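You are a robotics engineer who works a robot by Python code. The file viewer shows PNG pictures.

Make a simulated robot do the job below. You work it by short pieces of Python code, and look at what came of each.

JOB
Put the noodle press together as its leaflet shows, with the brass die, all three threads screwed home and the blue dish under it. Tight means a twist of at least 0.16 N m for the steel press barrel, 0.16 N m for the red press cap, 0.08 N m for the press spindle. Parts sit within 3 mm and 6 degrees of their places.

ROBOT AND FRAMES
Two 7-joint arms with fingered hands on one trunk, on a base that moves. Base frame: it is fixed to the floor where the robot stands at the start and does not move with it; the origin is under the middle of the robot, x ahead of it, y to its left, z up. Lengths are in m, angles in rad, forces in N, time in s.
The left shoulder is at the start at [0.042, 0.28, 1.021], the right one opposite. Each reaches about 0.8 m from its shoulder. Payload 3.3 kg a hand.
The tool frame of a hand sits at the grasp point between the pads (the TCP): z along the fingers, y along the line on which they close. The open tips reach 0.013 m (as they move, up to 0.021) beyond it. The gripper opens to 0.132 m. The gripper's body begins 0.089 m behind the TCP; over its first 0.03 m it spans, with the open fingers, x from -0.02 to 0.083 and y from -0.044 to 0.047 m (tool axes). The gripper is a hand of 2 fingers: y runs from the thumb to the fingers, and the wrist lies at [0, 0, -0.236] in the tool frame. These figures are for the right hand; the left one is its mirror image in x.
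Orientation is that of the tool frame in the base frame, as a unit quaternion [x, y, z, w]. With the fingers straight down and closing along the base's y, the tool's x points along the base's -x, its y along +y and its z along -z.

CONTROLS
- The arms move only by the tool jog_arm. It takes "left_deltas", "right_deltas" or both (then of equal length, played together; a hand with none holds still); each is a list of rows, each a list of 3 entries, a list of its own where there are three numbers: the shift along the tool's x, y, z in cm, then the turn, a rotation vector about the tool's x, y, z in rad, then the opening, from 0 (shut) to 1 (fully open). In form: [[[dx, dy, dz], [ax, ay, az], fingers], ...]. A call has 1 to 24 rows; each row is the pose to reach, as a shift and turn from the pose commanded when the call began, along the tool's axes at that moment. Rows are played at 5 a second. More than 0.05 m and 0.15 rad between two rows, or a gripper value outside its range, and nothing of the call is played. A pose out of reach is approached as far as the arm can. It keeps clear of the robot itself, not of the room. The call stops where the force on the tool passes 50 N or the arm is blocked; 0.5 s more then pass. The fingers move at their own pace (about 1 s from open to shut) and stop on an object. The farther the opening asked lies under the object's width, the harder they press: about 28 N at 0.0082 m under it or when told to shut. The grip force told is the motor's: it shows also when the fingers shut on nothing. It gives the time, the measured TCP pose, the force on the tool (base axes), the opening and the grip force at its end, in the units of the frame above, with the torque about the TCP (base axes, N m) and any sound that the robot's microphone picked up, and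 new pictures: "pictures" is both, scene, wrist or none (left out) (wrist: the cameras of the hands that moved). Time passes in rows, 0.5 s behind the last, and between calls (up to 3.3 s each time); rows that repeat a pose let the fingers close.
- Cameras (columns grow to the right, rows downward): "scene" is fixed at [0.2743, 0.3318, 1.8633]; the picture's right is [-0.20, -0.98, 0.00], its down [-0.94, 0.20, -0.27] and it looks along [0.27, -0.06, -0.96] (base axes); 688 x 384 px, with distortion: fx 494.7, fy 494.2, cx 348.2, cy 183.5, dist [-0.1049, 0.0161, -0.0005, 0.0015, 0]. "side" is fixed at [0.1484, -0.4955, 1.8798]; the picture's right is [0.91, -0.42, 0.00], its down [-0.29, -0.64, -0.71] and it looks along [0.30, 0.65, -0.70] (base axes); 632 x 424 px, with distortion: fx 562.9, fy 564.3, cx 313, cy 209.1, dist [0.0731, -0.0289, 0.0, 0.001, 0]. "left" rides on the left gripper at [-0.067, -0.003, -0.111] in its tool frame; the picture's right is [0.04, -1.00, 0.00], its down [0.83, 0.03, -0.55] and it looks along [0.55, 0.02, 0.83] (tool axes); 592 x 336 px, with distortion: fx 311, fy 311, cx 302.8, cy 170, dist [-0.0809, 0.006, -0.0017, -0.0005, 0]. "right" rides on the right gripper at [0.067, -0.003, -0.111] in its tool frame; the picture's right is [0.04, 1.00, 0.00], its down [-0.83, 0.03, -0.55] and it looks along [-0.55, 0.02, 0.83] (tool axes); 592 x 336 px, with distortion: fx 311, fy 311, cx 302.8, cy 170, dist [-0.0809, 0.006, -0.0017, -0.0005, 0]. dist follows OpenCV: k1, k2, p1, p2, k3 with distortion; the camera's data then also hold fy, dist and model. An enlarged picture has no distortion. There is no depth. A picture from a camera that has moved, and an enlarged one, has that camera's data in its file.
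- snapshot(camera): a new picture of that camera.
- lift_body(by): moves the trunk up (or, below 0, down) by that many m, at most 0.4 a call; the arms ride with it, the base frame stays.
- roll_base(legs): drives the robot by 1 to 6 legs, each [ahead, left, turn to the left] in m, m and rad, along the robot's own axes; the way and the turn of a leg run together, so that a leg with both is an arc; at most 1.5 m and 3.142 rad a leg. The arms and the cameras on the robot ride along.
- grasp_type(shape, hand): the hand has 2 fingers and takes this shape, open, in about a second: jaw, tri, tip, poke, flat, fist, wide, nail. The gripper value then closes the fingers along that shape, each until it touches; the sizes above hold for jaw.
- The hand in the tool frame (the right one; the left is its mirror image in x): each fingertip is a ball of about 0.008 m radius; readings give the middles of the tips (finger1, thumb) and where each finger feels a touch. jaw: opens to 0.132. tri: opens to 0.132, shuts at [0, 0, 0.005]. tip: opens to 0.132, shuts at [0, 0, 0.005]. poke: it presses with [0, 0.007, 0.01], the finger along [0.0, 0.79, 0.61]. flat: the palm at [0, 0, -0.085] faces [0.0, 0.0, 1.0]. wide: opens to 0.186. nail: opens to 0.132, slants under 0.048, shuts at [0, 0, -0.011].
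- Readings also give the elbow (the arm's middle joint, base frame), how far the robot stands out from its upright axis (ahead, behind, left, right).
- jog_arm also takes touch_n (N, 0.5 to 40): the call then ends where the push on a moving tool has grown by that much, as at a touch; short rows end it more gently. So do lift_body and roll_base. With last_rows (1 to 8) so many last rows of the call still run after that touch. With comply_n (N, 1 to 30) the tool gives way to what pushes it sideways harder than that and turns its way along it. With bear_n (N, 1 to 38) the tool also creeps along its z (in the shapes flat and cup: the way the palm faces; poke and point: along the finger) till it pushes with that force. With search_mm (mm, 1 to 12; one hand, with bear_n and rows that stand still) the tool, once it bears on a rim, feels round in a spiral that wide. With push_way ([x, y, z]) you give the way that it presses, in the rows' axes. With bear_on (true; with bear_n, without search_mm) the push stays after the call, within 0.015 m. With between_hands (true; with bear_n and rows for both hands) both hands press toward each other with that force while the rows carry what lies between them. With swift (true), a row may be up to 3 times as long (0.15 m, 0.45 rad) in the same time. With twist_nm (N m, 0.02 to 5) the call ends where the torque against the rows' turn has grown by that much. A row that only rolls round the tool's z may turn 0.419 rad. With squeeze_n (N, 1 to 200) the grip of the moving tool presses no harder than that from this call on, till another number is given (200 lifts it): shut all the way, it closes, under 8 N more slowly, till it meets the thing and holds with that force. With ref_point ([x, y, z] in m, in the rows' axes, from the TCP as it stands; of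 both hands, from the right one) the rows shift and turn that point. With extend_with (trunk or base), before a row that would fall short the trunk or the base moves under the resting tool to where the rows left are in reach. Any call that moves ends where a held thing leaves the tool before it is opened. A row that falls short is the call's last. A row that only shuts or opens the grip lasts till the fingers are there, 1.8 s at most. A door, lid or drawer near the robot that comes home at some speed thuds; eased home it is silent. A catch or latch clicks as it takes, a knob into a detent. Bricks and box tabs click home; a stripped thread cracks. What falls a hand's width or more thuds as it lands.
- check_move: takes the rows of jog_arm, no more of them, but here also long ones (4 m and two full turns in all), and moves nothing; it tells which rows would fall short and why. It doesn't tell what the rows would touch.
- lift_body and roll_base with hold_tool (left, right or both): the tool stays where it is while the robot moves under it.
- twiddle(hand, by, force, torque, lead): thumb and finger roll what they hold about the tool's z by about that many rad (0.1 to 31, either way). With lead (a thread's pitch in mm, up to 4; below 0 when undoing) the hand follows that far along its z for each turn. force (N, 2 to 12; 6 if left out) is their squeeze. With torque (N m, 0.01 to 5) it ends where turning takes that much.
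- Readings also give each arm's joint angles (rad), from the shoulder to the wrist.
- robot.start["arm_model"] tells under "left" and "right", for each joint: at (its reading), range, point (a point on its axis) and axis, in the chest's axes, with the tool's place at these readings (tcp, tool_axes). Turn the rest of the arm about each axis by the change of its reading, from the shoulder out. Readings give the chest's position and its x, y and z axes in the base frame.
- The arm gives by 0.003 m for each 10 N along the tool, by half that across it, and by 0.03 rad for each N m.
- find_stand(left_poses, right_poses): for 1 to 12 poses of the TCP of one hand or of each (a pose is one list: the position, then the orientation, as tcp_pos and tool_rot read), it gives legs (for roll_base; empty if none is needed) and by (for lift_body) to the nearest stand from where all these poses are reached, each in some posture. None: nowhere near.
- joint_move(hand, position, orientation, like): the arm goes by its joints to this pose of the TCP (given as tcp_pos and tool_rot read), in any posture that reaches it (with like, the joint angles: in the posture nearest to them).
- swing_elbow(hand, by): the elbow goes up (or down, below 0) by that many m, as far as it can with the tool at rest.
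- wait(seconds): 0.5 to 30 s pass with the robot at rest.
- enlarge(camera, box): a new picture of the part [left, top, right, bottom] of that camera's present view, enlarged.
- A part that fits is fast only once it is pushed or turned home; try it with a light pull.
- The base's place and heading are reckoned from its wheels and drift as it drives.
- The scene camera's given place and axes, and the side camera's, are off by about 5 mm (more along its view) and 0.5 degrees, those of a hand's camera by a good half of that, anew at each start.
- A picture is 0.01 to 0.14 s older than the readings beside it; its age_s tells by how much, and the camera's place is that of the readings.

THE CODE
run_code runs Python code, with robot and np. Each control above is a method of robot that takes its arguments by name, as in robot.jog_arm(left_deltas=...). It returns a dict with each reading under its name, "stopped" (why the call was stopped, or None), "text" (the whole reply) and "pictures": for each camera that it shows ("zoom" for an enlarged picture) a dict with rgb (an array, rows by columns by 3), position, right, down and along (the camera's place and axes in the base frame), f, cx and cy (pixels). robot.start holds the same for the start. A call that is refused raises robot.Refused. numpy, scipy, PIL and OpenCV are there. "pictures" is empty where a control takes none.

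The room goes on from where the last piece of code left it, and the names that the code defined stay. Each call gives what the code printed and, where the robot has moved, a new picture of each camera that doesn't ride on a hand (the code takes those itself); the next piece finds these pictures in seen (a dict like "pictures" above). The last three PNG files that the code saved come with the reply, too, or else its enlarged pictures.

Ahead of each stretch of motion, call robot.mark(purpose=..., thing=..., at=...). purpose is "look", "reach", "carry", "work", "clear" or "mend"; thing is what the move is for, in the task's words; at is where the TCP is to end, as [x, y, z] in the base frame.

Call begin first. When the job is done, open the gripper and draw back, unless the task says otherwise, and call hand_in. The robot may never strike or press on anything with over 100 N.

Request:
begin()

```text
The code runs in /workdir/runs/start0.
clock: 0.0
left_tcp_pos: [0.3227, 0.4644, 0.9853]
left_tool_rot: [0.0, 1.0, -0.001, -0.001]
left_force: [-0.5, 0.5, -0.5]
left_torque: [-0.03, 0.01, 0.04]
left_width: 0.1319
left_gripper_force: 0.0
left_shape: jaw
left_fingertips: [[0.0006, 0.0739, 0.0049], [0.0005, -0.0747, 0.0051]]
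left_joint angles: [2.742, -0.113, 1.897, 1.703, 1.223, 1.021, -1.597]
left_elbow: [0.1898, 0.2733, 1.2727]
right_tcp_pos: [0.2805, 0.0506, 1.0893]
right_tool_rot: [0.0, 1.0, 0.001, -0.001]
right_force: [0.0, 0.3, -0.5]
right_torque: [-0.01, -0.03, -0.02]
right_width: 0.1321
right_gripper_force: 0.0
right_shape: jaw
right_fingertips: [[0.0002, 0.0742, 0.0054], [-0.0001, -0.0742, 0.0051]]
right_joint angles: [2.665, -0.33, -2.061, 0.81, 1.105, 1.983, -2.573]
right_elbow: [0.2016, -0.162, 1.2356]
trunk travel left (down, up): [-0.304, 0.457]
robot x, y, heading: [-0.0035, 0.0019, -0.006]
stands out: [0.414, 0.28, 0.549, 0.344]
chest position: [0.0269, 0.002, 1.0212]
chest axes: [[0.9942, -0.0002, -0.1078], [0.0, 1.0, -0.0017], [0.1078, 0.0017, 0.9942]]
at 0 s; pictures: scene, side
```

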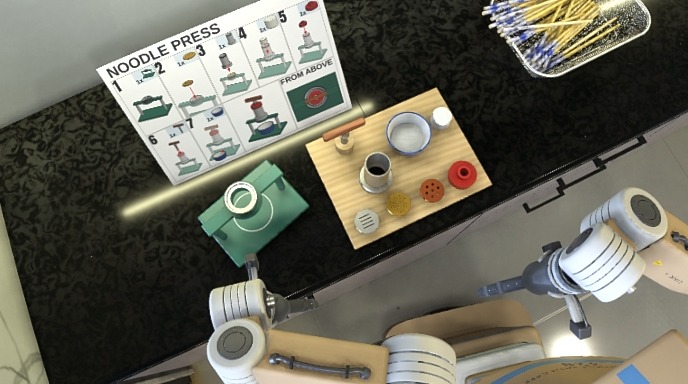

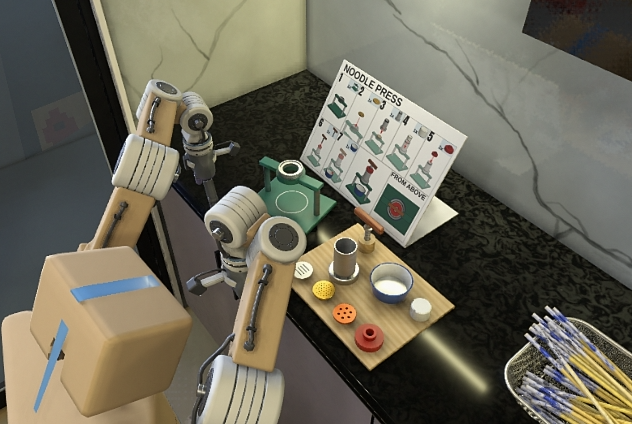

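```python
from PIL import Image
import os
def save(p,name): Image.fromarray(p['rgb']).save(name)
r=robot.enlarge(camera='scene',box=[90,0,370,190]); save(r['pictures']['zoom'],'a.png'); print(r['text'])
r=robot.enlarge(camera='side',box=[290,50,480,250]); save(r['pictures']['zoom'],'b.png')
r=robot.enlarge(camera='scene',box=[295,80,505,255]); save(r['pictures']['zoom'],'c.png')
print(robot.start.keys())
print({k:v for k,v in r['pictures']['zoom'].items() if k!='rgb'}, r['pictures']['zoom']['rgb'].shape)
```

```text
1.92 times; it has an f, cx and cy of its own
dict_keys(['stopped', 'text', 'clock', 'left_tcp_pos', 'left_tool_rot', 'left_force', 'left_torque', 'left_width', 'left_gripper_force', 'left_shape', 'left_fingertips', 'left_joint angles', 'left_elbow', 'right_tcp_pos', 'right_tool_rot', 'right_force', 'right_torque', 'right_width', 'right_gripper_force', 'right_shape', 'right_fingertips', 'right_joint angles', 'right_elbow', 'trunk travel left (down, up)', 'robot x, y, heading', 'stands out', 'chest position', 'chest axes', 'pictures', 'arm_model'])
{'position': array([0.2743, 0.3318, 1.8633]), 'right': array([-0.2048, -0.9788,  0.    ]), 'down': array([-0.942 ,  0.1971, -0.2716]), 'along': array([ 0.2658, -0.0556, -0.9624]), 'f': 1065.4, 'cx': 230.4, 'cy': 226.1, 'age_s': 0.03} (382, 688, 3)
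at 0 s; pictures: a.png, b.png, c.png
```

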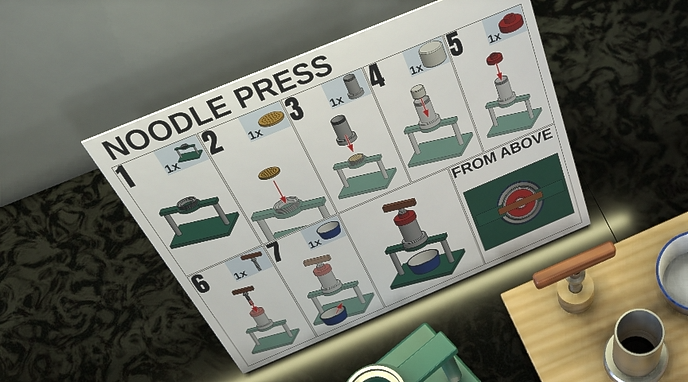

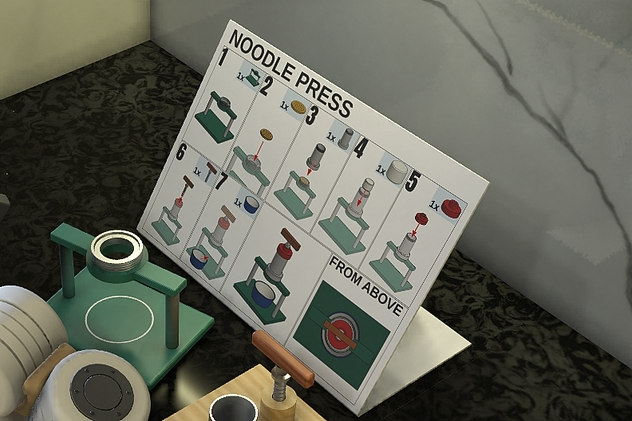

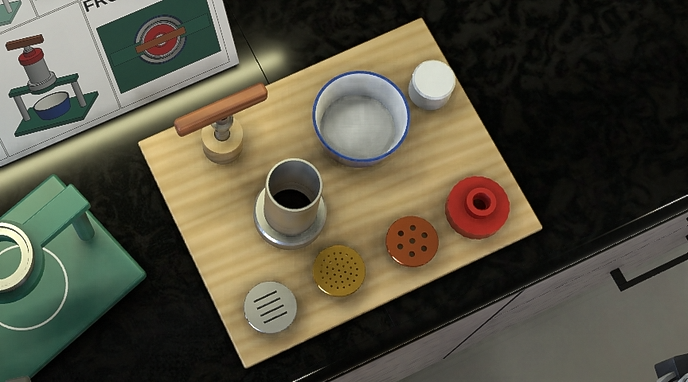

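```python
r=robot.enlarge(camera='scene',box=[110,45,225,125]); save(r['pictures']['zoom'],'a.png'); print(r['text'])
r=robot.enlarge(camera='scene',box=[205,5,335,95]); save(r['pictures']['zoom'],'b.png')
r=robot.enlarge(camera='scene',box=[150,95,295,185]); save(r['pictures']['zoom'],'c.png')
```

```text
4.53 times; it has an f, cx and cy of its own
at 0 s; pictures: a.png, b.png, c.png
```

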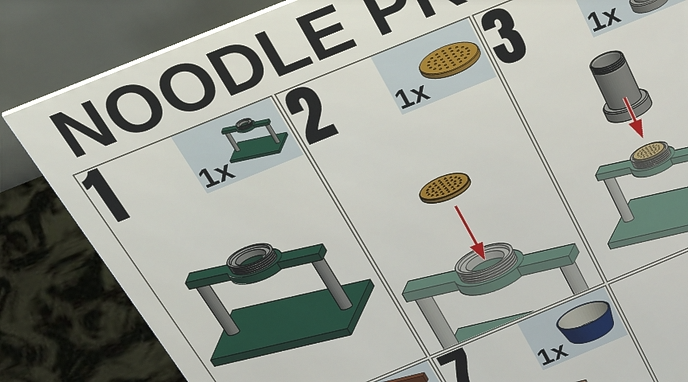

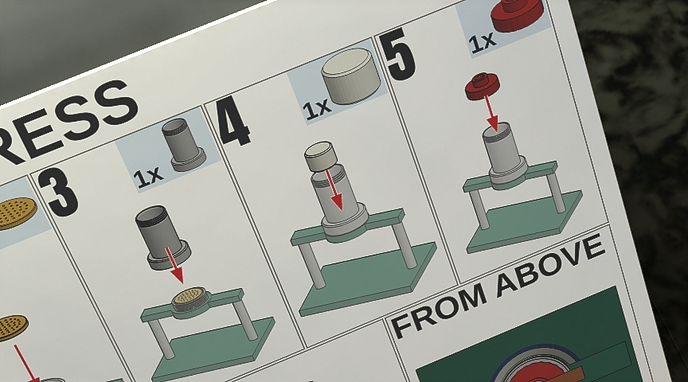

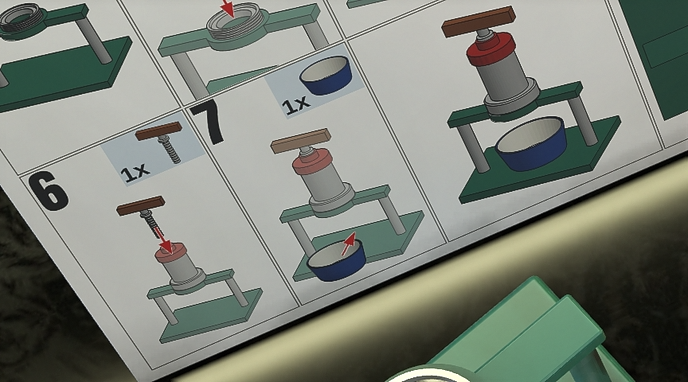

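```python
r=robot.enlarge(camera='side',box=[250,145,350,240]); save(r['pictures']['zoom'],'a.png'); print(r['text'])
r=robot.enlarge(camera='side',box=[310,200,440,310]); save(r['pictures']['zoom'],'b.png')
r=robot.enlarge(camera='side',box=[290,250,400,360]); save(r['pictures']['zoom'],'c.png')
```

```text
4.45 times; it has an f, cx and cy of its own
at 0 s; pictures: a.png, b.png, c.png
```

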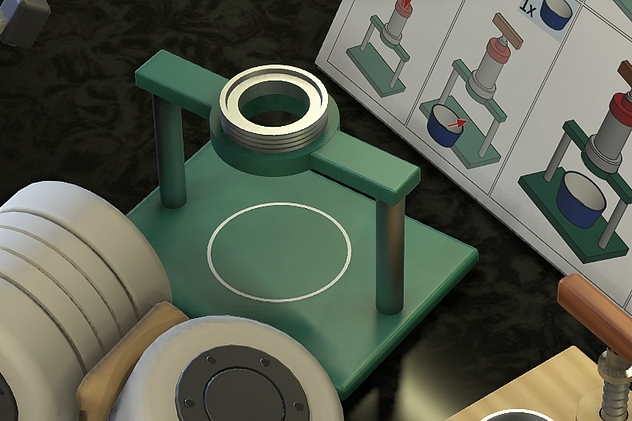

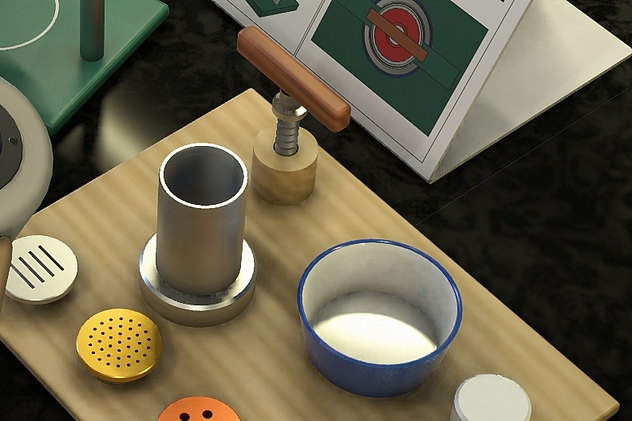

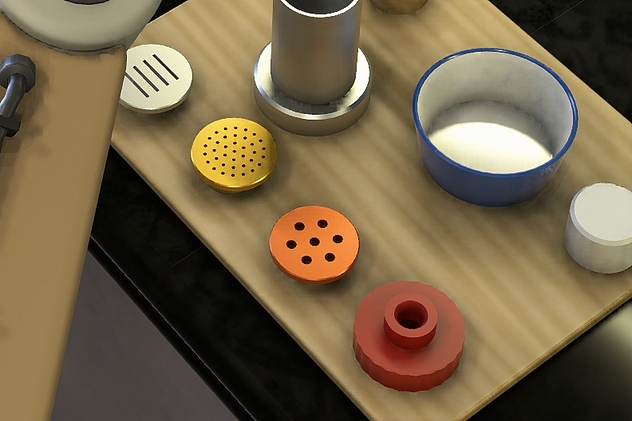

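```python
import cv2
Z={}
def zoom(name,cam,box,fn=None):
    r=robot.enlarge(camera=cam,box=box); p=r['pictures']['zoom']; Z[name]=p
    if fn: save(p,fn)
    return p
def ray(p,u,v):
    d=p['along']+p['right']*(u-p['cx'])/p['f']+p['down']*(v-p['cy'])/p['f']
    return np.array(p['position']),d/np.linalg.norm(d)
def tri(*obs):
    A=np.zeros((3,3));b=np.zeros(3);rs=[]
    for p,u,v in obs:
        o,d=ray(p,u,v);M=np.eye(3)-np.outer(d,d);A+=M;b+=M@o;rs.append((o,d))
    x=np.linalg.solve(A,b)
    return x,[np.linalg.norm(np.cross(x-o,d)) for o,d in rs]
def onz(p,u,v,z):
    o,d=ray(p,u,v);return o+d*(z-o[2])/d[2]
def proj(p,X):
    X=np.asarray(X)-p['position']
    z=X@p['along'];return np.stack([p['cx']+p['f']*(X@p['right'])/z,p['cy']+p['f']*(X@p['down'])/z],-1)
np.set_printoptions(precision=4,suppress=True)
zoom('st_sc','scene',[190,155,320,270],'a.png')
zoom('st_sc2','scene',[210,170,275,225],'b.png')
zoom('st_sd2','side',[262,150,322,195],'c.png')
zoom('st_sd','side',[250,145,350,240])
for k in Z: print(k,Z[k]['f'],Z[k]['cx'],Z[k]['cy'],Z[k]['rgb'].shape)
print(robot.start['arm_model'])
```

```text
st_sc 1618.5 653.1 94.3 (382, 688, 3)
st_sc2 3403.5 1076.8 93.5 (382, 688, 3)
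st_sd2 5285.1 513.3 553.1 (421, 632, 3)
st_sd 2505.2 373.8 284.1 (421, 632, 3)
{'left': {'at': [2.74191, -0.11275, 1.89787, 1.70396, 1.2233, 1.02172, -1.59698], 'range': [[-1.15192, 2.96706], [-0.40143, 2.56563], [-2.56563, 2.56563], [0.03491, 2.51327], [-1.46608, 1.46608], [-2.00713, 2.00713], [-3.00197, 3.00197]], 'point': [[0.0164, 0.2124, 0.001], [0.0164, 0.2784, 0.0012], [0.0499, 0.2685, 0.0812], [0.1376, 0.2719, 0.2673], [0.2058, 0.4599, 0.2642], [0.2698, 0.4616, 0.2341], [0.2759, 0.4617, 0.1794]], 'axis': [[0.0002, -1.0, -0.0017], [-0.9225, -0.0008, 0.386], [-0.3836, 0.1141, -0.9164], [-0.8597, 0.3184, 0.3995], [-0.425, -0.0118, -0.9051], [-0.0263, 0.9997, -0.0007], [-0.1096, -0.0022, 0.994]], 'slides': [False, False, False, False, False, False, False], 'tcp': [0.2958, 0.4621, -0.0009], 'tool_axes': [[-0.994, 0.0001, -0.1096], [-0.0002, 1.0, 0.0022], [0.1096, 0.0022, -0.994]]}, 'right': {'at': [2.66477, -0.32987, -2.06123, 0.81018, 1.10427, 1.98269, -2.57192], 'range': [[-1.15192, 2.96706], [-0.40143, 2.56563], [-2.56563, 2.56563], [0.03491, 2.51327], [-1.46608, 1.46608], [-2.00713, 2.00713], [-3.00197, 3.00197]], 'point': [[0.0165, -0.2159, 0.0003], [0.0165, -0.282, 0.0002], [0.0542, -0.2538, 0.0738], [0.1503, -0.1644, 0.2323], [0.2538, -0.0102, 0.3066], [0.2159, 0.0442, 0.3312], [0.222, 0.0445, 0.2766]], 'axis': [[0.0002, -1.0, -0.0017], [0.89, 0.001, -0.456], [0.4313, 0.3226, 0.8426], [-0.8547, 0.445, 0.2672], [0.1134, -0.3423, 0.9327], [-0.8368, -0.539, -0.0961], [0.1105, 0.0055, -0.9939]], 'slides': [False, False, False, False, False, False, False], 'tcp': [0.242, 0.0455, 0.0964], 'tool_axes': [[-0.9939, 0.0005, -0.1105], [-0.0001, 1.0, 0.0056], [0.1105, 0.0055, -0.9939]]}}
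at 0 s; pictures: a.png, b.png, c.png
```

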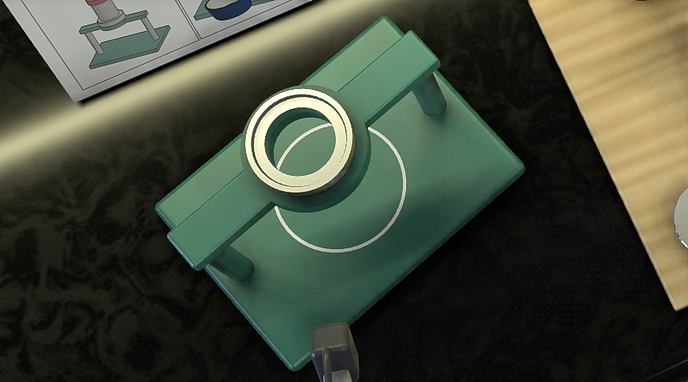

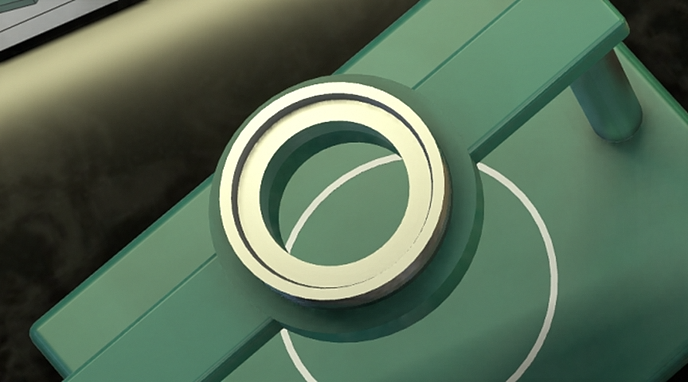

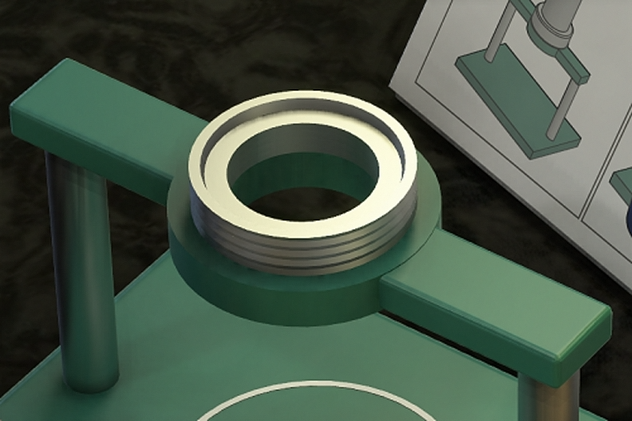

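```python
zoom('die_sc','scene',[372,185,427,220],'a.png')
zoom('die_sd','side',[303,275,348,305],'b.png')
zoom('bar_sc','scene',[345,145,410,200],'c.png')
```

```text
at 0 s; pictures: a.png, b.png, c.png
```

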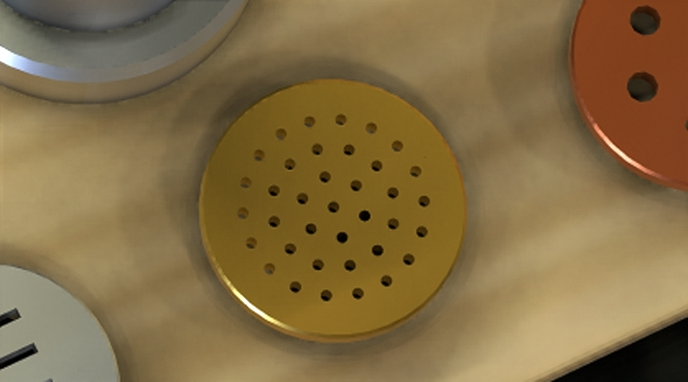

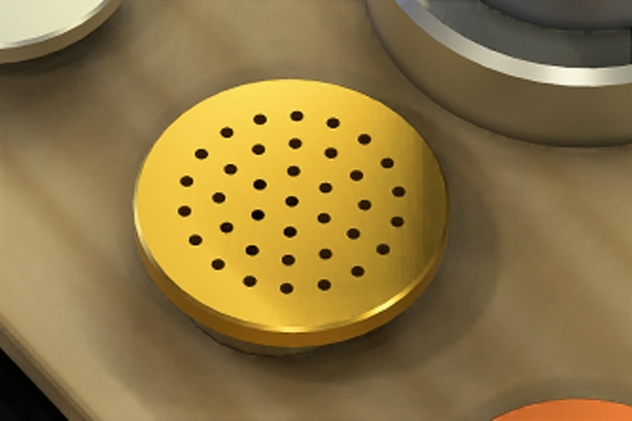

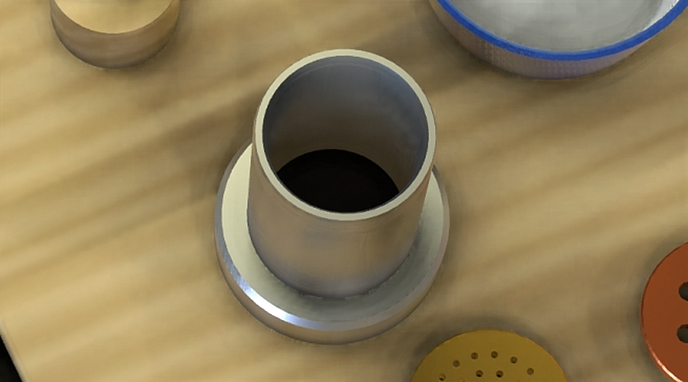

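```python
zoom('bar_sd','side',[310,232,380,290],'a.png')
zoom('sp_sc','scene',[315,110,380,160],'b.png')
zoom('sp_sd','side',[340,203,400,258],'c.png')
```

```text
at 0 s; pictures: a.png, b.png, c.png
```

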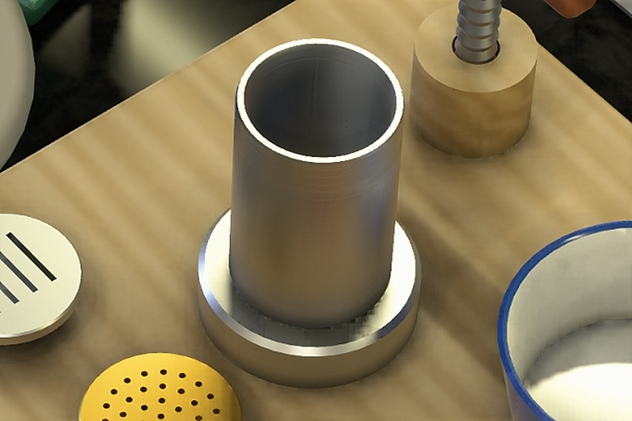

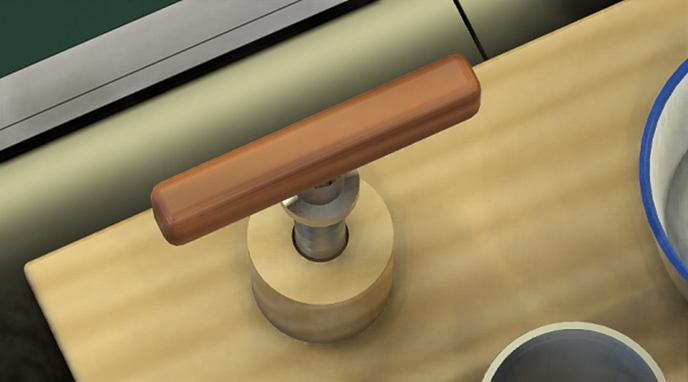

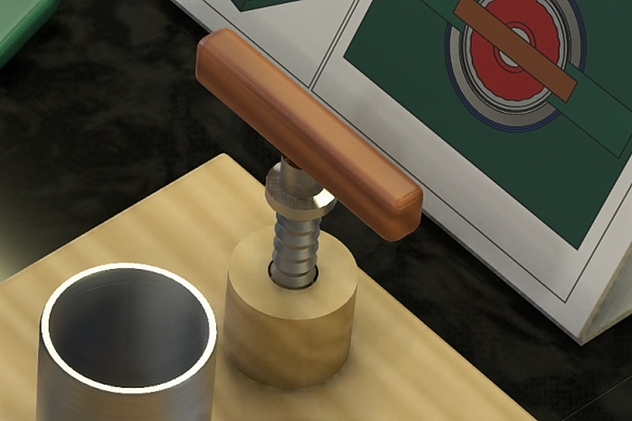

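```python
zoom('cap_sc','scene',[435,155,490,195],'a.png')
zoom('cap_sd','side',[345,318,395,358],'b.png')
zoom('dish_sc','scene',[380,100,460,162],'c.png')
```

```text
at 0 s; pictures: a.png, b.png, c.png
```

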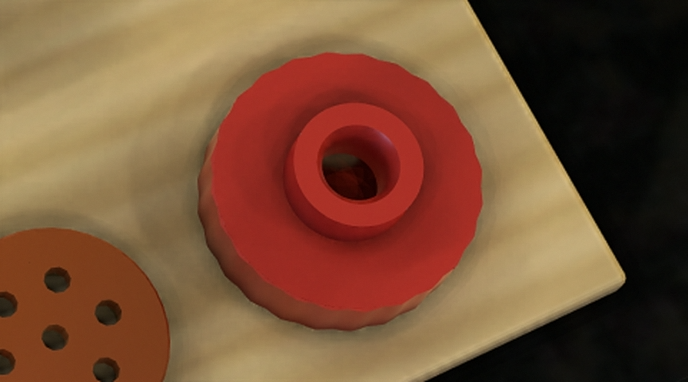

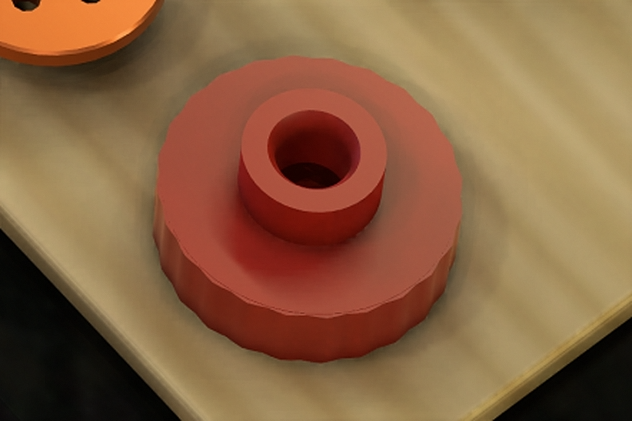

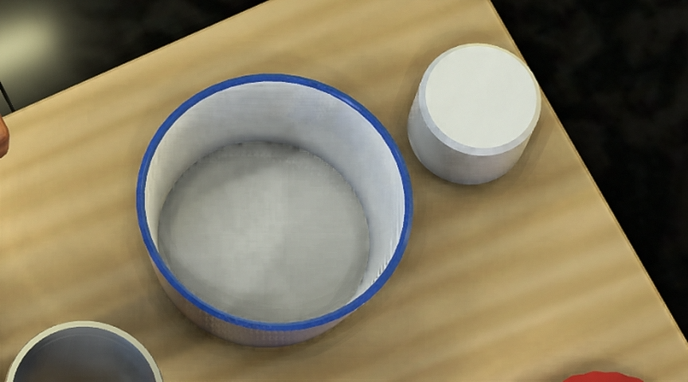

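```python
zoom('dish_sd','side',[362,258,442,325],'a.png')
zoom('pis_sc','scene',[420,100,465,135],'b.png')
zoom('pis_sd','side',[400,293,442,325],'c.png')
```

```text
at 0 s; pictures: a.png, b.png, c.png
```

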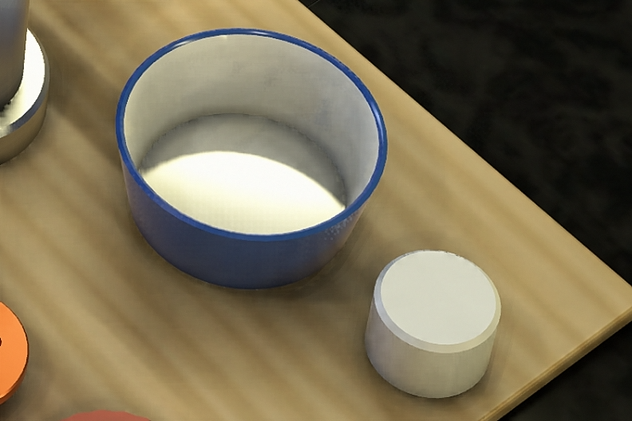

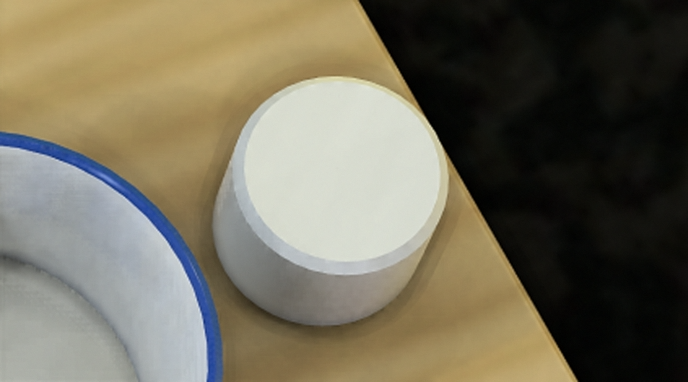

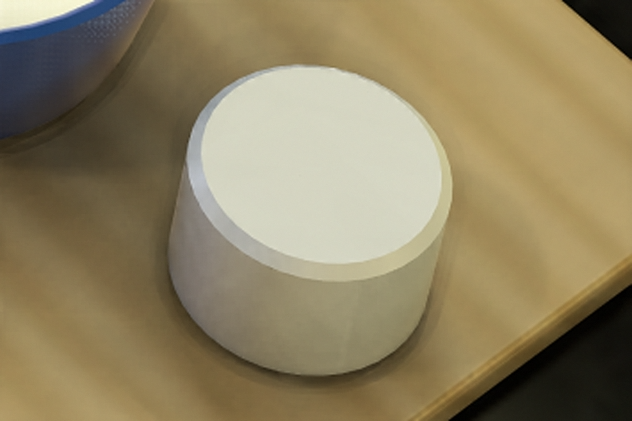

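```python
def T(name,a,b,wa=None,wb=None):
    x,e=tri((Z[a[0]],a[1],a[2]),(Z[b[0]],b[1],b[2]))
    s=''
    for o,w in((a,wa),(b,wb)):
        if w: 
            p=Z[o[0]]; s+=' d=%.4f'%(w*((x-p['position'])@p['along'])/p['f'])
    print(name,x,np.array(e),s); return x
P={}
P['neck']=T('neck top',('st_sc2',332,190.5),('st_sd2',303,164),226,229)
P['seat']=T('seat',('st_sc2',334.5,193.5),('st_sd2',303.5,173),150,152)
P['ring']=T('ring',('st_sc',340,187),('st_sd',279.5,252),132,144)
P['die']=T('die',('die_sc',333.5,207),('die_sd',292,201.5),266,315)
P['bar']=T('bar top',('bar_sc',345,135),('bar_sd',320.5,100.5),182,168)
P['barfl']=T('bar flange',('bar_sc',333,222),('bar_sd',310,272),236,224)
P['cap']=T('cap boss',('cap_sc',358.5,165),('cap_sd',313.5,150),130,146)
P['cap2']=T('cap top',('cap_sc',347,182),('cap_sd',310,186),272,306)
P['dish']=T('dish rim',('dish_sc',274.5,202),('dish_sd',251.5,135),277,272)
P['pis']=T('pis top',('pis_sc',342,171.5),('pis_sd',321.5,165.5),216,266)
P['sp']=T('sp handle',('sp_sc',316,137),('sp_sd',315,117))
P['sph']=T('sp holder',('sp_sc',320.5,237),('sp_sd',293.5,270),146,130)
T('h end1',('sp_sc',160,200),('sp_sd',215,38))
T('h end2',('sp_sc',468,70),('sp_sd',412,198))
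T('bridge c1',('st_sc',412,32),('st_sd',419,166))
T('bridge c2',('st_sc',439,61),('st_sd',399,193))
T('bridge c3',('st_sc',167,235),('st_sd',162,50))
T('bridge c4',('st_sc',194,265),('st_sd',136,72))
T('base c1',('st_sc',385,16),('st_sd',478,250))
T('base c2',('st_sc',524,166),('st_sd',345,390))
```

```text
neck top [0.5345 0.4798 0.9867] [0.0036 0.0036]  d=0.0601 d=0.0595
seat [0.5344 0.4798 0.9836] [0.0037 0.0037]  d=0.0400 d=0.0395
ring [0.5332 0.4782 0.8726] [0.0041 0.0041]  d=0.0827 d=0.0834
die [0.4843 0.1833 0.8845] [0.0032 0.0032]  d=0.0497 d=0.0493
bar top [0.5518 0.2161 0.962 ] [0.0029 0.0029]  d=0.0503 d=0.0501
bar flange [0.5507 0.2154 0.8828] [0.0035 0.0035]  d=0.0704 d=0.0697
cap boss [0.5183 0.0379 0.8985] [0.0026 0.0026]  d=0.0280 d=0.0279
cap top [0.5182 0.0377 0.8864] [0.0027 0.0027]  d=0.0594 d=0.0589
dish rim [0.623  0.1304 0.9068] [0.0026 0.0026]  d=0.0941 d=0.0939
pis top [0.6486 0.0496 0.8989] [0.0024 0.0024]  d=0.0424 d=0.0425
sp handle [0.6381 0.2646 0.9651] [0.0032 0.0032] 
sp holder [0.6356 0.2645 0.8995] [0.0034 0.0034]  d=0.0399 d=0.0398
h end1 [0.6284 0.3073 0.9645] [0.0021 0.0021] 
h end2 [0.6472 0.2227 0.9667] [0.0029 0.0029] 
bridge c1 [0.5884 0.4084 0.9755] [0.0038 0.0038] 
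bridge c2 [0.5699 0.3962 0.9726] [0.0047 0.0047] 
bridge c3 [0.4998 0.5623 0.9725] [0.0037 0.0037] 
bridge c4 [0.4794 0.5495 0.9731] [0.0034 0.0034] 
base c1 [0.6394 0.4328 0.8709] [0.0039 0.0039] 
base c2 [0.5229 0.363  0.8724] [0.004 0.004]
at 0 s; pictures: none, as the robot has not moved
```

```python
W={}
r=robot.snapshot(camera='left'); W['L0']=r['pictures']['left']; save(W['L0'],'a.png'); print(r['text'])
r=robot.snapshot(camera='right'); W['R0']=r['pictures']['right']; save(W['R0'],'b.png')
print({k:v for k,v in W['R0'].items() if k!='rgb'})
print({k:v for k,v in W['L0'].items() if k!='rgb'})
print({k:v for k,v in robot.start['pictures']['scene'].items() if k!='rgb'})
```

```text
taken
{'position': array([0.2129, 0.0472, 1.2016]), 'right': array([-0.0411,  0.9992,  0.0031]), 'down': array([0.8327, 0.0326, 0.5526]), 'along': array([ 0.5521,  0.0253, -0.8334]), 'f': 311.0, 'cx': 302.8, 'cy': 170.0, 'fy': 311.0, 'dist': array([-0.0809,  0.006 , -0.0017, -0.0005,  0.    ]), 'model': 'radial', 'age_s': 0.033}
{'position': array([0.3902, 0.462 , 1.0975]), 'right': array([-0.0408, -0.9992,  0.0014]), 'down': array([-0.8318,  0.0347,  0.554 ]), 'along': array([-0.5536,  0.0216, -0.8325]), 'f': 311.0, 'cx': 302.8, 'cy': 170.0, 'fy': 311.0, 'dist': array([-0.0809,  0.006 , -0.0017, -0.0005,  0.    ]), 'model': 'radial', 'age_s': 0.015}
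{'position': array([0.2743, 0.3318, 1.8633]), 'right': array([-0.2048, -0.9788,  0.    ]), 'down': array([-0.942 ,  0.1971, -0.2716]), 'along': array([ 0.2658, -0.0556, -0.9624]), 'f': 494.7, 'cx': 348.2, 'cy': 183.5, 'fy': 494.2, 'dist': array([-0.1049,  0.0161, -0.0005,  0.0015,  0.    ]), 'model': 'radial', 'age_s': 0.03}
at 0 s; pictures: a.png, b.png
```

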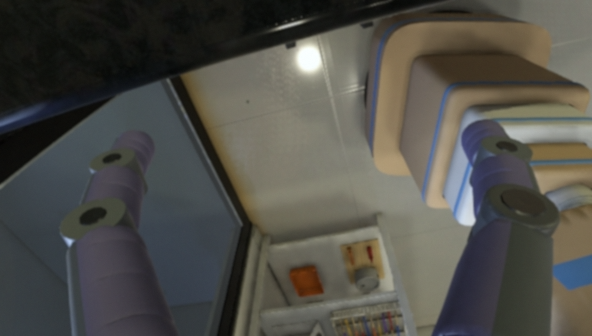

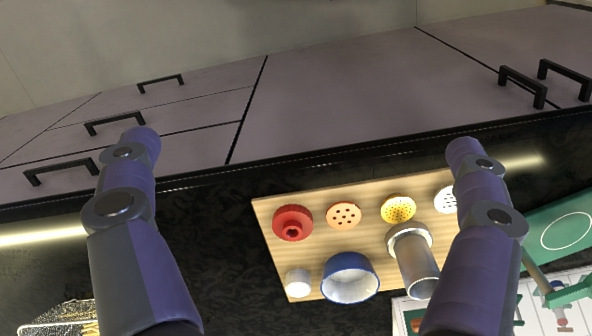

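```python
from scipy.spatial.transform import Rotation as Rot
def undist(p,u,v):
    if 'dist' in p and p['dist'] is not None:
        K=np.array([[p['f'],0,p['cx']],[0,p.get('fy',p['f']),p['cy']],[0,0,1]])
        q=cv2.undistortPoints(np.array([[[u,v]]],float),K,np.array(p['dist'],float))[0,0]
        return q
    return np.array([(u-p['cx'])/p['f'],(v-p['cy'])/p['f']])
def ray(p,u,v):
    a,b=undist(p,u,v)
    d=p['along']+p['right']*a+p['down']*b
    return np.array(p['position']),d/np.linalg.norm(d)
sc=robot.start['pictures']['scene']
for uv in [(688,112),(520,190),(400,252),(290,302),(100,380)]: print('edge',onz(sc,*uv,0.86))
for uv in [(175,186),(355,110)]: print('leaflet foot',onz(sc,*uv,0.86))
sd=robot.start['pictures']['side']
print(tri((sc,96,70),(sd,345,60)), tri((sc,321,-2),(sd,467,137)))
print('board',tri((sc,305,145),(sd,361,222)),tri((sc,437,88),(sd,455,307)),tri((sc,492,185),(sd,372,369)))
def qdown(yaw):  # tool down, yaw=0: y along +y
    return (Rot.from_euler('z',yaw)*Rot.from_quat([0,1,0,0])).as_quat()
def pose(x,y,z,yaw=0): return [x,y,z]+list(qdown(yaw))
parts=[pose(0.484,0.183,0.89),pose(0.551,0.216,0.94),pose(0.649,0.05,0.89),pose(0.518,0.038,0.885),pose(0.637,0.265,0.96),pose(0.623,0.13,0.89)]
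press=[pose(0.534,0.48,0.99),pose(0.534,0.48,1.17)]
for nm,kw in [('L all',dict(left_poses=parts+press)),('R all',dict(right_poses=parts+press)),('L press',dict(left_poses=press)),('R parts',dict(right_poses=parts))]:
    try:
        r=robot.find_stand(**kw); print(nm,r['text'])
    except Exception as e: print(nm,e)
```

```text
edge [ 0.5587 -0.5314  0.86  ]
edge [ 0.4626 -0.0802  0.86  ]
edge [0.388  0.2004 0.86  ]
edge [0.3352 0.4375 0.86  ]
edge [0.2564 0.8374 0.86  ]
leaflet foot [0.6216 0.637  0.86  ]
leaflet foot [0.7133 0.2247 0.86  ]
(array([0.7792, 0.6794, 1.1123]), [np.float64(0.003937163696220361), np.float64(0.003937163696220012)]) (array([0.8502, 0.2621, 1.116 ]), [np.float64(0.018259277619590047), np.float64(0.018259277619590314)])
board (array([0.6615, 0.3463, 0.8639]), [np.float64(0.007525535963968651), np.float64(0.007525535963968639)]) (array([0.7287, 0.0344, 0.8665]), [np.float64(0.0026450090780290344), np.float64(0.002645009078029325)]) (array([ 0.4891, -0.0219,  0.8701]), [np.float64(0.005592190200451248), np.float64(0.005592190200451103)])
L all legs: [[0.15, 0.0, 0.0], [0.0, 0.0, -0.262]]
by: 0.1
R all legs: [[0.075, 0.225, 0.0], [0.0, 0.0, 1.047]]
by: 0.3
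L press legs: [[0.15, 0.0, 0.0]]
by: 0.2
R parts legs: [[0.075, 0.3, 0.0], [0.0, 0.0, 0.524]]
by: 0.1
at 0 s; pictures: scene, side
```

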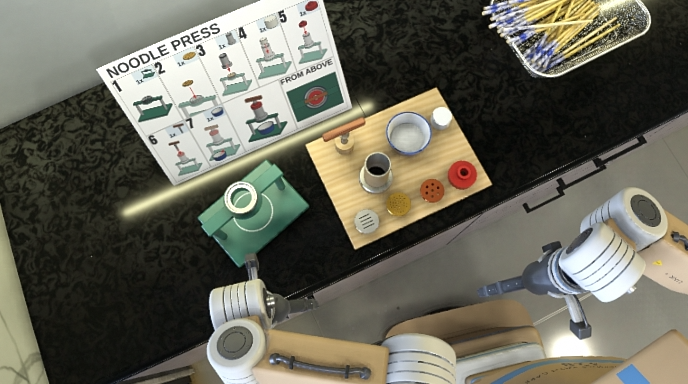

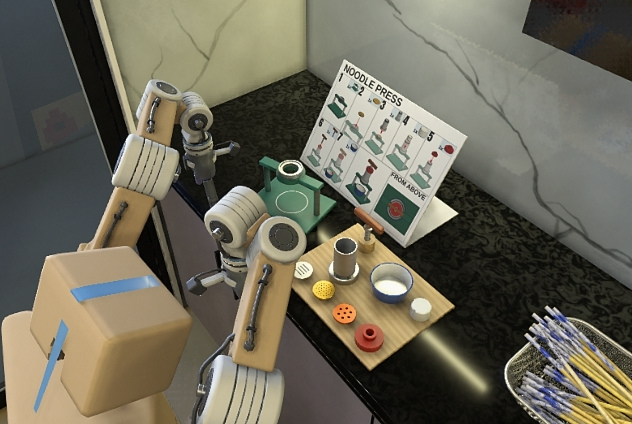

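```python
zoom('base_sc','scene',[370,180,620,370],'a.png')
r=robot.enlarge(camera='left',box=[250,0,592,230]); Z['base_L']=r['pictures']['zoom']; save(Z['base_L'],'b.png')
r=robot.enlarge(camera='right',box=[240,170,480,310]); Z['parts_R0']=r['pictures']['zoom']; save(Z['parts_R0'],'c.png')
```

```text
at 0 s; pictures: a.png, b.png, c.png
```

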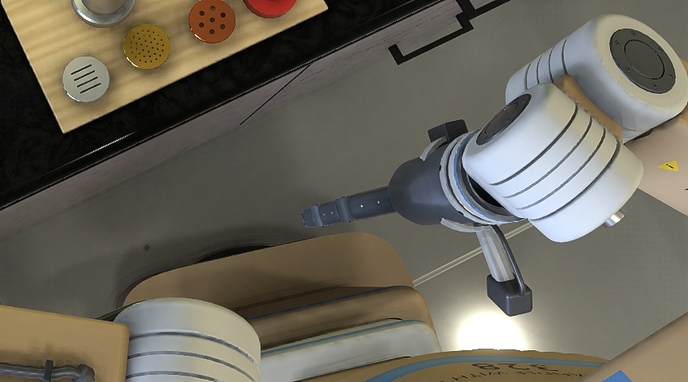

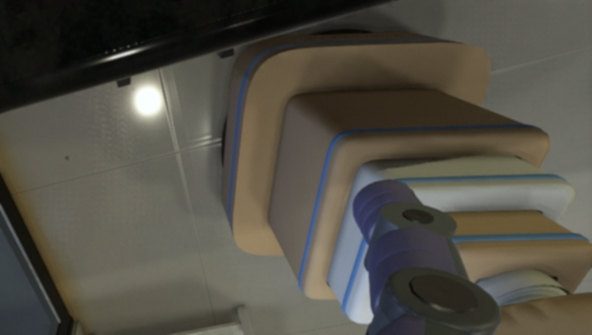

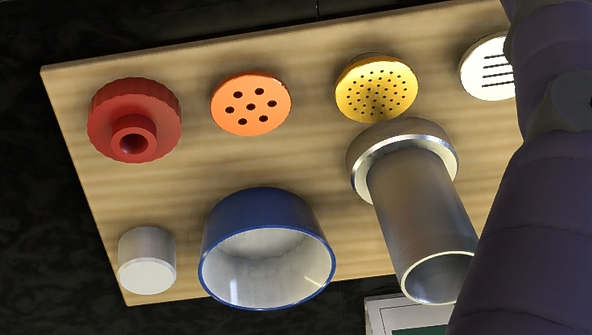

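```python
bs,bl=Z['base_sc'],Z['base_L']
print('FR corner',tri((bs,385,240),(bl,483,50)))
print('FL corner',tri((bs,137,280),(bl,262,58)))
print('col FR',tri((bs,418,292),(bl,545,132)))
for z in (0.2,0.25,0.3):
    print(z,[onz(bl,u,v,z)[:2] for u,v in [(370,42),(262,58),(242,150),(236,240),(483,50),(490,80)]],onz(bs,260,250,z)[:2])
print('floor dark',onz(bl,345,30,0.02),onz(bl,222,145,0.02),onz(bs,230,250,0.02))
R0=W['R0']
print('handle',tri((sc,528,211),(R0,96,170)),tri((sc,563,194),(R0,27,178)))
n=np.array([np.cos(0.218),np.sin(0.218),0]); t=np.array([-n[1],n[0],0])
for uv in [(415,28),(266,56),(100,93)]: x=onz(R0,*uv,0.1); print('cab foot',x,x@n)
for uv in [(227,163),(400,140)]: x=onz(R0,*uv,0.82); print('cab top',x,x@n)
pr=Z['parts_R0']
for nm,a,b,c in [('die',('die_sc',333.5,207),('die_sd',292,201.5),(376.5,91)),('cap',('cap_sc',358.5,165),('cap_sd',313.5,150),(131.5,144.5)),('pis',('pis_sc',342,171.5),('pis_sd',321.5,165.5),(147,275)),('dish',('dish_sc',274.5,202),('dish_sd',251.5,135),(267,267))]:
    print(nm,tri((Z[a[0]],a[1],a[2]),(pr,*c)),tri((Z[b[0]],b[1],b[2]),(pr,*c)))
```

```text
FR corner (array([ 0.2197, -0.2618,  0.1394]), [np.float64(0.009861697869697927), np.float64(0.009861697869697962)])
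FL corner (array([0.2278, 0.1843, 0.0809]), [np.float64(0.006083680101583369), np.float64(0.0060836801015834085)])
col FR (array([ 0.1484, -0.1809,  0.4459]), [np.float64(0.006284388386406407), np.float64(0.006284388386406451)])
0.2 [array([0.263 , 0.0103]), array([0.2426, 0.2202]), array([0.0511, 0.2417]), array([-0.1924,  0.2335]), array([ 0.2392, -0.2193]), array([ 0.181 , -0.2578])] [ 0.2403 -0.0251]
0.25 [array([0.2701, 0.0355]), array([0.2508, 0.2336]), array([0.07  , 0.2539]), array([-0.1599,  0.2463]), array([ 0.2476, -0.1813]), array([ 0.1927, -0.2177])] [ 0.2413 -0.0143]
0.3 [array([0.2772, 0.0606]), array([0.259 , 0.2471]), array([0.0889, 0.2662]), array([-0.1275,  0.259 ]), array([ 0.256 , -0.1434]), array([ 0.2043, -0.1776])] [ 0.2423 -0.0036]
floor dark [ 0.2654 -0.0149  0.02  ] [-0.0005  0.2531  0.02  ] [ 0.2482 -0.0084  0.02  ]
handle (array([ 0.372 , -0.0685,  0.9977]), [np.float64(0.04646496284850406), np.float64(0.04646496284850401)]) (array([ 0.3813, -0.1295,  1.0089]), [np.float64(0.043818596725756595), np.float64(0.04381859672575643)])
cab foot [0.361  0.4315 0.1   ] 0.44573380985713396
cab foot [ 0.4767 -0.0655  0.1   ] 0.4512795138347843
cab foot [ 0.6256 -0.6979  0.1   ] 0.4598312324593764
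cab top [ 0.4578 -0.052   0.82  ] 0.43576436133889684
cab top [0.4103 0.1924 0.82  ] 0.44216095543287115
die (array([0.4791, 0.1856, 0.8895]), [np.float64(0.0012718762063648277), np.float64(0.0012718762063647848)]) (array([0.4927, 0.1935, 0.8712]), [np.float64(0.0010260119428635525), np.float64(0.0010260119428636058)])
cap (array([0.5129, 0.043 , 0.9049]), [np.float64(0.002586319420810293), np.float64(0.0025863194208103333)]) (array([0.5256, 0.0444, 0.889 ]), [np.float64(0.0013203699356152982), np.float64(0.0013203699356153103)])
pis (array([0.6438, 0.0548, 0.9002]), [np.float64(0.004263598641494164), np.float64(0.004263598641494188)]) (array([0.6586, 0.0582, 0.8863]), [np.float64(0.0012597879664243076), np.float64(0.0012597879664244438)])
dish (array([0.6171, 0.1347, 0.9106]), [np.float64(0.0032046482727817833), np.float64(0.003204648272781731)]) (array([0.6324, 0.1398, 0.8959]), [np.float64(0.0019119525979364828), np.float64(0.0019119525979363373)])
at 0 s; pictures: none, as the robot has not moved
```

```python
from scipy.optimize import least_squares
AM=robot.start['arm_model']
def fk(side,q,full=False):
    m=AM[side]; R=np.eye(3); p=np.zeros(3); pts=[]
    for i in range(7):
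        a=np.array(m['axis'][i]);a/=np.linalg.norm(a); c=np.array(m['point'][i])
        pts.append(R@c+p)
        Ri=Rot.from_rotvec(a*(q[i]-m['at'][i])).as_matrix()
        p=R@(c-Ri@c)+p; R=R@Ri
    tcp=R@np.array(m['tcp'])+p; Rt=R@np.array(m['tool_axes']).T
    return (tcp,Rt,pts) if full else (tcp,Rt)
S=robot.start
Rc0=np.array(S['chest axes']).T; pc0=np.array(S['chest position'])
for s in ('left','right'):
    tcp,Rt=fk(s,S[s+'_joint angles']); print(Rc0@tcp+pc0,S[s+'_tcp_pos'],Rot.from_matrix(Rc0@Rt).as_quat())
def Rdown(yaw): return Rot.from_quat(qdown(yaw)).as_matrix()
def ik(side,pc,Rc,X,R,q0,free7=False,wq=0.002):
    rg=np.array(AM[side]['range']); Xl=Rc.T@(np.array(X)-pc); Rl=Rc.T@R
    q0=np.clip(q0,rg[:,0]+0.021,rg[:,1]-0.021)
    def f(q):
        t_,Rt=fk(side,q)
        e=Rot.from_matrix(Rl.T@Rt).as_rotvec()
        if free7: e=np.r_[Rt[:,2]-Rl[:,2]]
        return np.r_[t_-Xl,0.3*e,wq*(q-q0)]
    s=least_squares(f,q0,bounds=(rg[:,0]+0.02,rg[:,1]-0.02))
    return s.x,np.linalg.norm(s.fun[:6])
tg={'die':(0.484,0.183,0.89),'bar':(0.551,0.216,0.94),'pis':(0.649,0.05,0.89),'cap':(0.518,0.038,0.885),'sp':(0.637,0.265,0.96),'spup':(0.637,0.265,1.03),'p0':(0.534,0.48,0.99),'p1':(0.534,0.48,1.09),'p2':(0.534,0.48,1.19)}
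qL=np.array(S['left_joint angles'])
for dx,dy,dz,pitch in [(0.14,0,0.2,0.0),(0.14,-0.05,0.2,0.0),(0.14,-0.05,0.2,0.108),(0.14,-0.05,0.1,0.05),(0.14,-0.05,0.3,0.0)]:
    pc=np.array([dx+0.28*np.sin(pitch),dy,1.021+dz]); Rc=Rot.from_euler('y',pitch).as_matrix()
    print(dx,dy,dz,pitch)
    for k,X in tg.items():
        q,e=ik('left',pc,Rc,X,Rdown(0),qL,True)
        t_,Rt=fk('left',q); Rw=Rc@Rt; yaw=np.arctan2(-Rw[1,0],-Rw[0,0])
        print('  ',k,np.round(q[:6],2),'err %.4f'%e,'j7-yaw %.2f'%(q[6]-yaw))
```

```text
[0.3211 0.4645 0.988 ] [0.3227, 0.4644, 0.9853] [-0.0002  1.      0.001   0.0015]
[0.2779 0.0476 1.091 ] [0.2805, 0.0506, 1.0893] [-0.0007  1.      0.0019  0.0017]
0.14 0 0.2 0.0
   die [ 2.02 -0.38  2.55  1.79  0.93  0.28] err 0.0812 j7-yaw -1.26
   bar [ 2.09 -0.38  2.55  1.53  0.93  0.53] err 0.0371 j7-yaw -1.05
   pis [ 1.53 -0.38  2.55  0.22  1.12  0.91] err 0.0200 j7-yaw -0.11
   cap [ 1.42 -0.38  2.55  0.05  1.45  0.97] err 0.0569 j7-yaw 0.24
   sp [ 1.97 -0.26  2.44  1.11  1.03  0.67] err 0.0000 j7-yaw -0.86
   spup [ 2.11 -0.21  2.5   1.07  1.11  0.84] err 0.0000 j7-yaw -0.80
   p0 [2.12 0.05 2.16 1.52 0.98 0.58] err 0.0000 j7-yaw -1.57
   p1 [2.33 0.06 2.13 1.41 1.1  0.85] err 0.0000 j7-yaw -1.46
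   p2 [2.57 0.22 2.36 1.16 1.07 1.28] err 0.0001 j7-yaw -1.29
0.14 -0.05 0.2 0.0
   die [ 2.06 -0.38  2.55  1.92  0.83  0.21] err 0.0487 j7-yaw -1.37
   bar [ 2.15 -0.38  2.55  1.7   0.81  0.45] err 0.0091 j7-yaw -1.22
   pis [ 1.61 -0.36  2.55  0.43  1.07  0.86] err 0.0045 j7-yaw -0.29
   cap [ 1.41 -0.37  2.55  0.05  1.45  1.04] err 0.0659 j7-yaw 0.24
   sp [ 1.96 -0.16  2.42  1.1   1.02  0.68] err 0.0000 j7-yaw -0.97
   spup [ 2.11 -0.11  2.47  1.06  1.08  0.85] err 0.0000 j7-yaw -0.92
   p0 [2.11 0.21 2.17 1.35 0.97 0.66] err 0.0000 j7-yaw -1.60
   p1 [2.33 0.24 2.16 1.23 1.06 0.94] err 0.0000 j7-yaw -1.49
   p2 [2.56 0.36 2.44 1.03 0.87 1.4 ] err 0.0001 j7-yaw -1.48
0.14 -0.05 0.2 0.108
   die [ 2.21 -0.38  2.55  2.1   0.83  0.11] err 0.0537 j7-yaw -1.50
   bar [ 2.3  -0.38  2.55  1.84  0.81  0.4 ] err 0.0188 j7-yaw -1.31
   pis [ 1.65 -0.38  2.03  0.2   1.45  0.45] err 0.0013 j7-yaw 0.14
   cap [ 1.49 -0.38  2.55  0.05  1.45  1.05] err 0.0877 j7-yaw 0.25
   sp [ 2.12 -0.26  2.34  1.34  1.04  0.56] err 0.0000 j7-yaw -1.06
   spup [ 2.27 -0.23  2.34  1.3   1.13  0.71] err 0.0000 j7-yaw -1.00
   p0 [2.24 0.16 2.09 1.51 0.98 0.59] err 0.0000 j7-yaw -1.71
   p1 [2.46 0.17 2.05 1.4  1.09 0.86] err 0.0000 j7-yaw -1.59
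   p2 [2.71 0.29 2.26 1.15 1.05 1.29] err 0.0001 j7-yaw -1.44
0.14 -0.05 0.1 0.05
   die [ 2.46 -0.38  2.55  2.06  0.87  0.45] err 0.0516 j7-yaw -1.42
   bar [ 2.48 -0.38  2.55  1.76  0.9   0.67] err 0.0085 j7-yaw -1.20
   pis [ 1.91 -0.38  2.55  0.53  1.34  0.87] err 0.0025 j7-yaw -0.12
   cap [ 1.91 -0.38  2.55  0.68  1.45  0.82] err 0.0998 j7-yaw -0.15
   sp [ 2.24 -0.14  2.44  1.13  1.14  0.87] err 0.0000 j7-yaw -0.91
   spup [2.28 0.01 2.55 0.8  1.45 1.11] err 0.0027 j7-yaw -0.54
   p0 [2.39 0.2  2.11 1.31 1.08 0.9 ] err 0.0000 j7-yaw -1.54
   p1 [2.63 0.33 2.36 1.09 0.95 1.35] err 0.0001 j7-yaw -1.45
   p2 [2.79 0.32 2.55 0.96 0.39 1.65] err 0.0175 j7-yaw -1.85
0.14 -0.05 0.3 0.0
   die [ 1.74 -0.38  2.55  1.71  0.75  0.06] err 0.0418 j7-yaw -1.26
   bar [ 1.87 -0.38  2.55  1.59  0.72  0.27] err 0.0051 j7-yaw -1.18
   pis [ 1.37 -0.34  2.55  0.32  0.8   0.82] err 0.0134 j7-yaw -0.45
   cap [ 1.25 -0.38  1.96  0.05  1.33  0.47] err 0.0481 j7-yaw 0.23
   sp [ 1.73 -0.14  2.43  1.01  0.9   0.55] err 0.0000 j7-yaw -0.99
   spup [ 1.9  -0.16  2.41  1.1   0.98  0.63] err 0.0000 j7-yaw -0.98
   p0 [1.87 0.25 2.26 1.3  0.89 0.47] err 0.0000 j7-yaw -1.61
   p1 [2.11 0.21 2.17 1.35 0.97 0.66] err 0.0000 j7-yaw -1.60
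   p2 [2.33 0.24 2.16 1.23 1.06 0.94] err 0.0000 j7-yaw -1.49
at 0 s; pictures: none, as the robot has not moved
```

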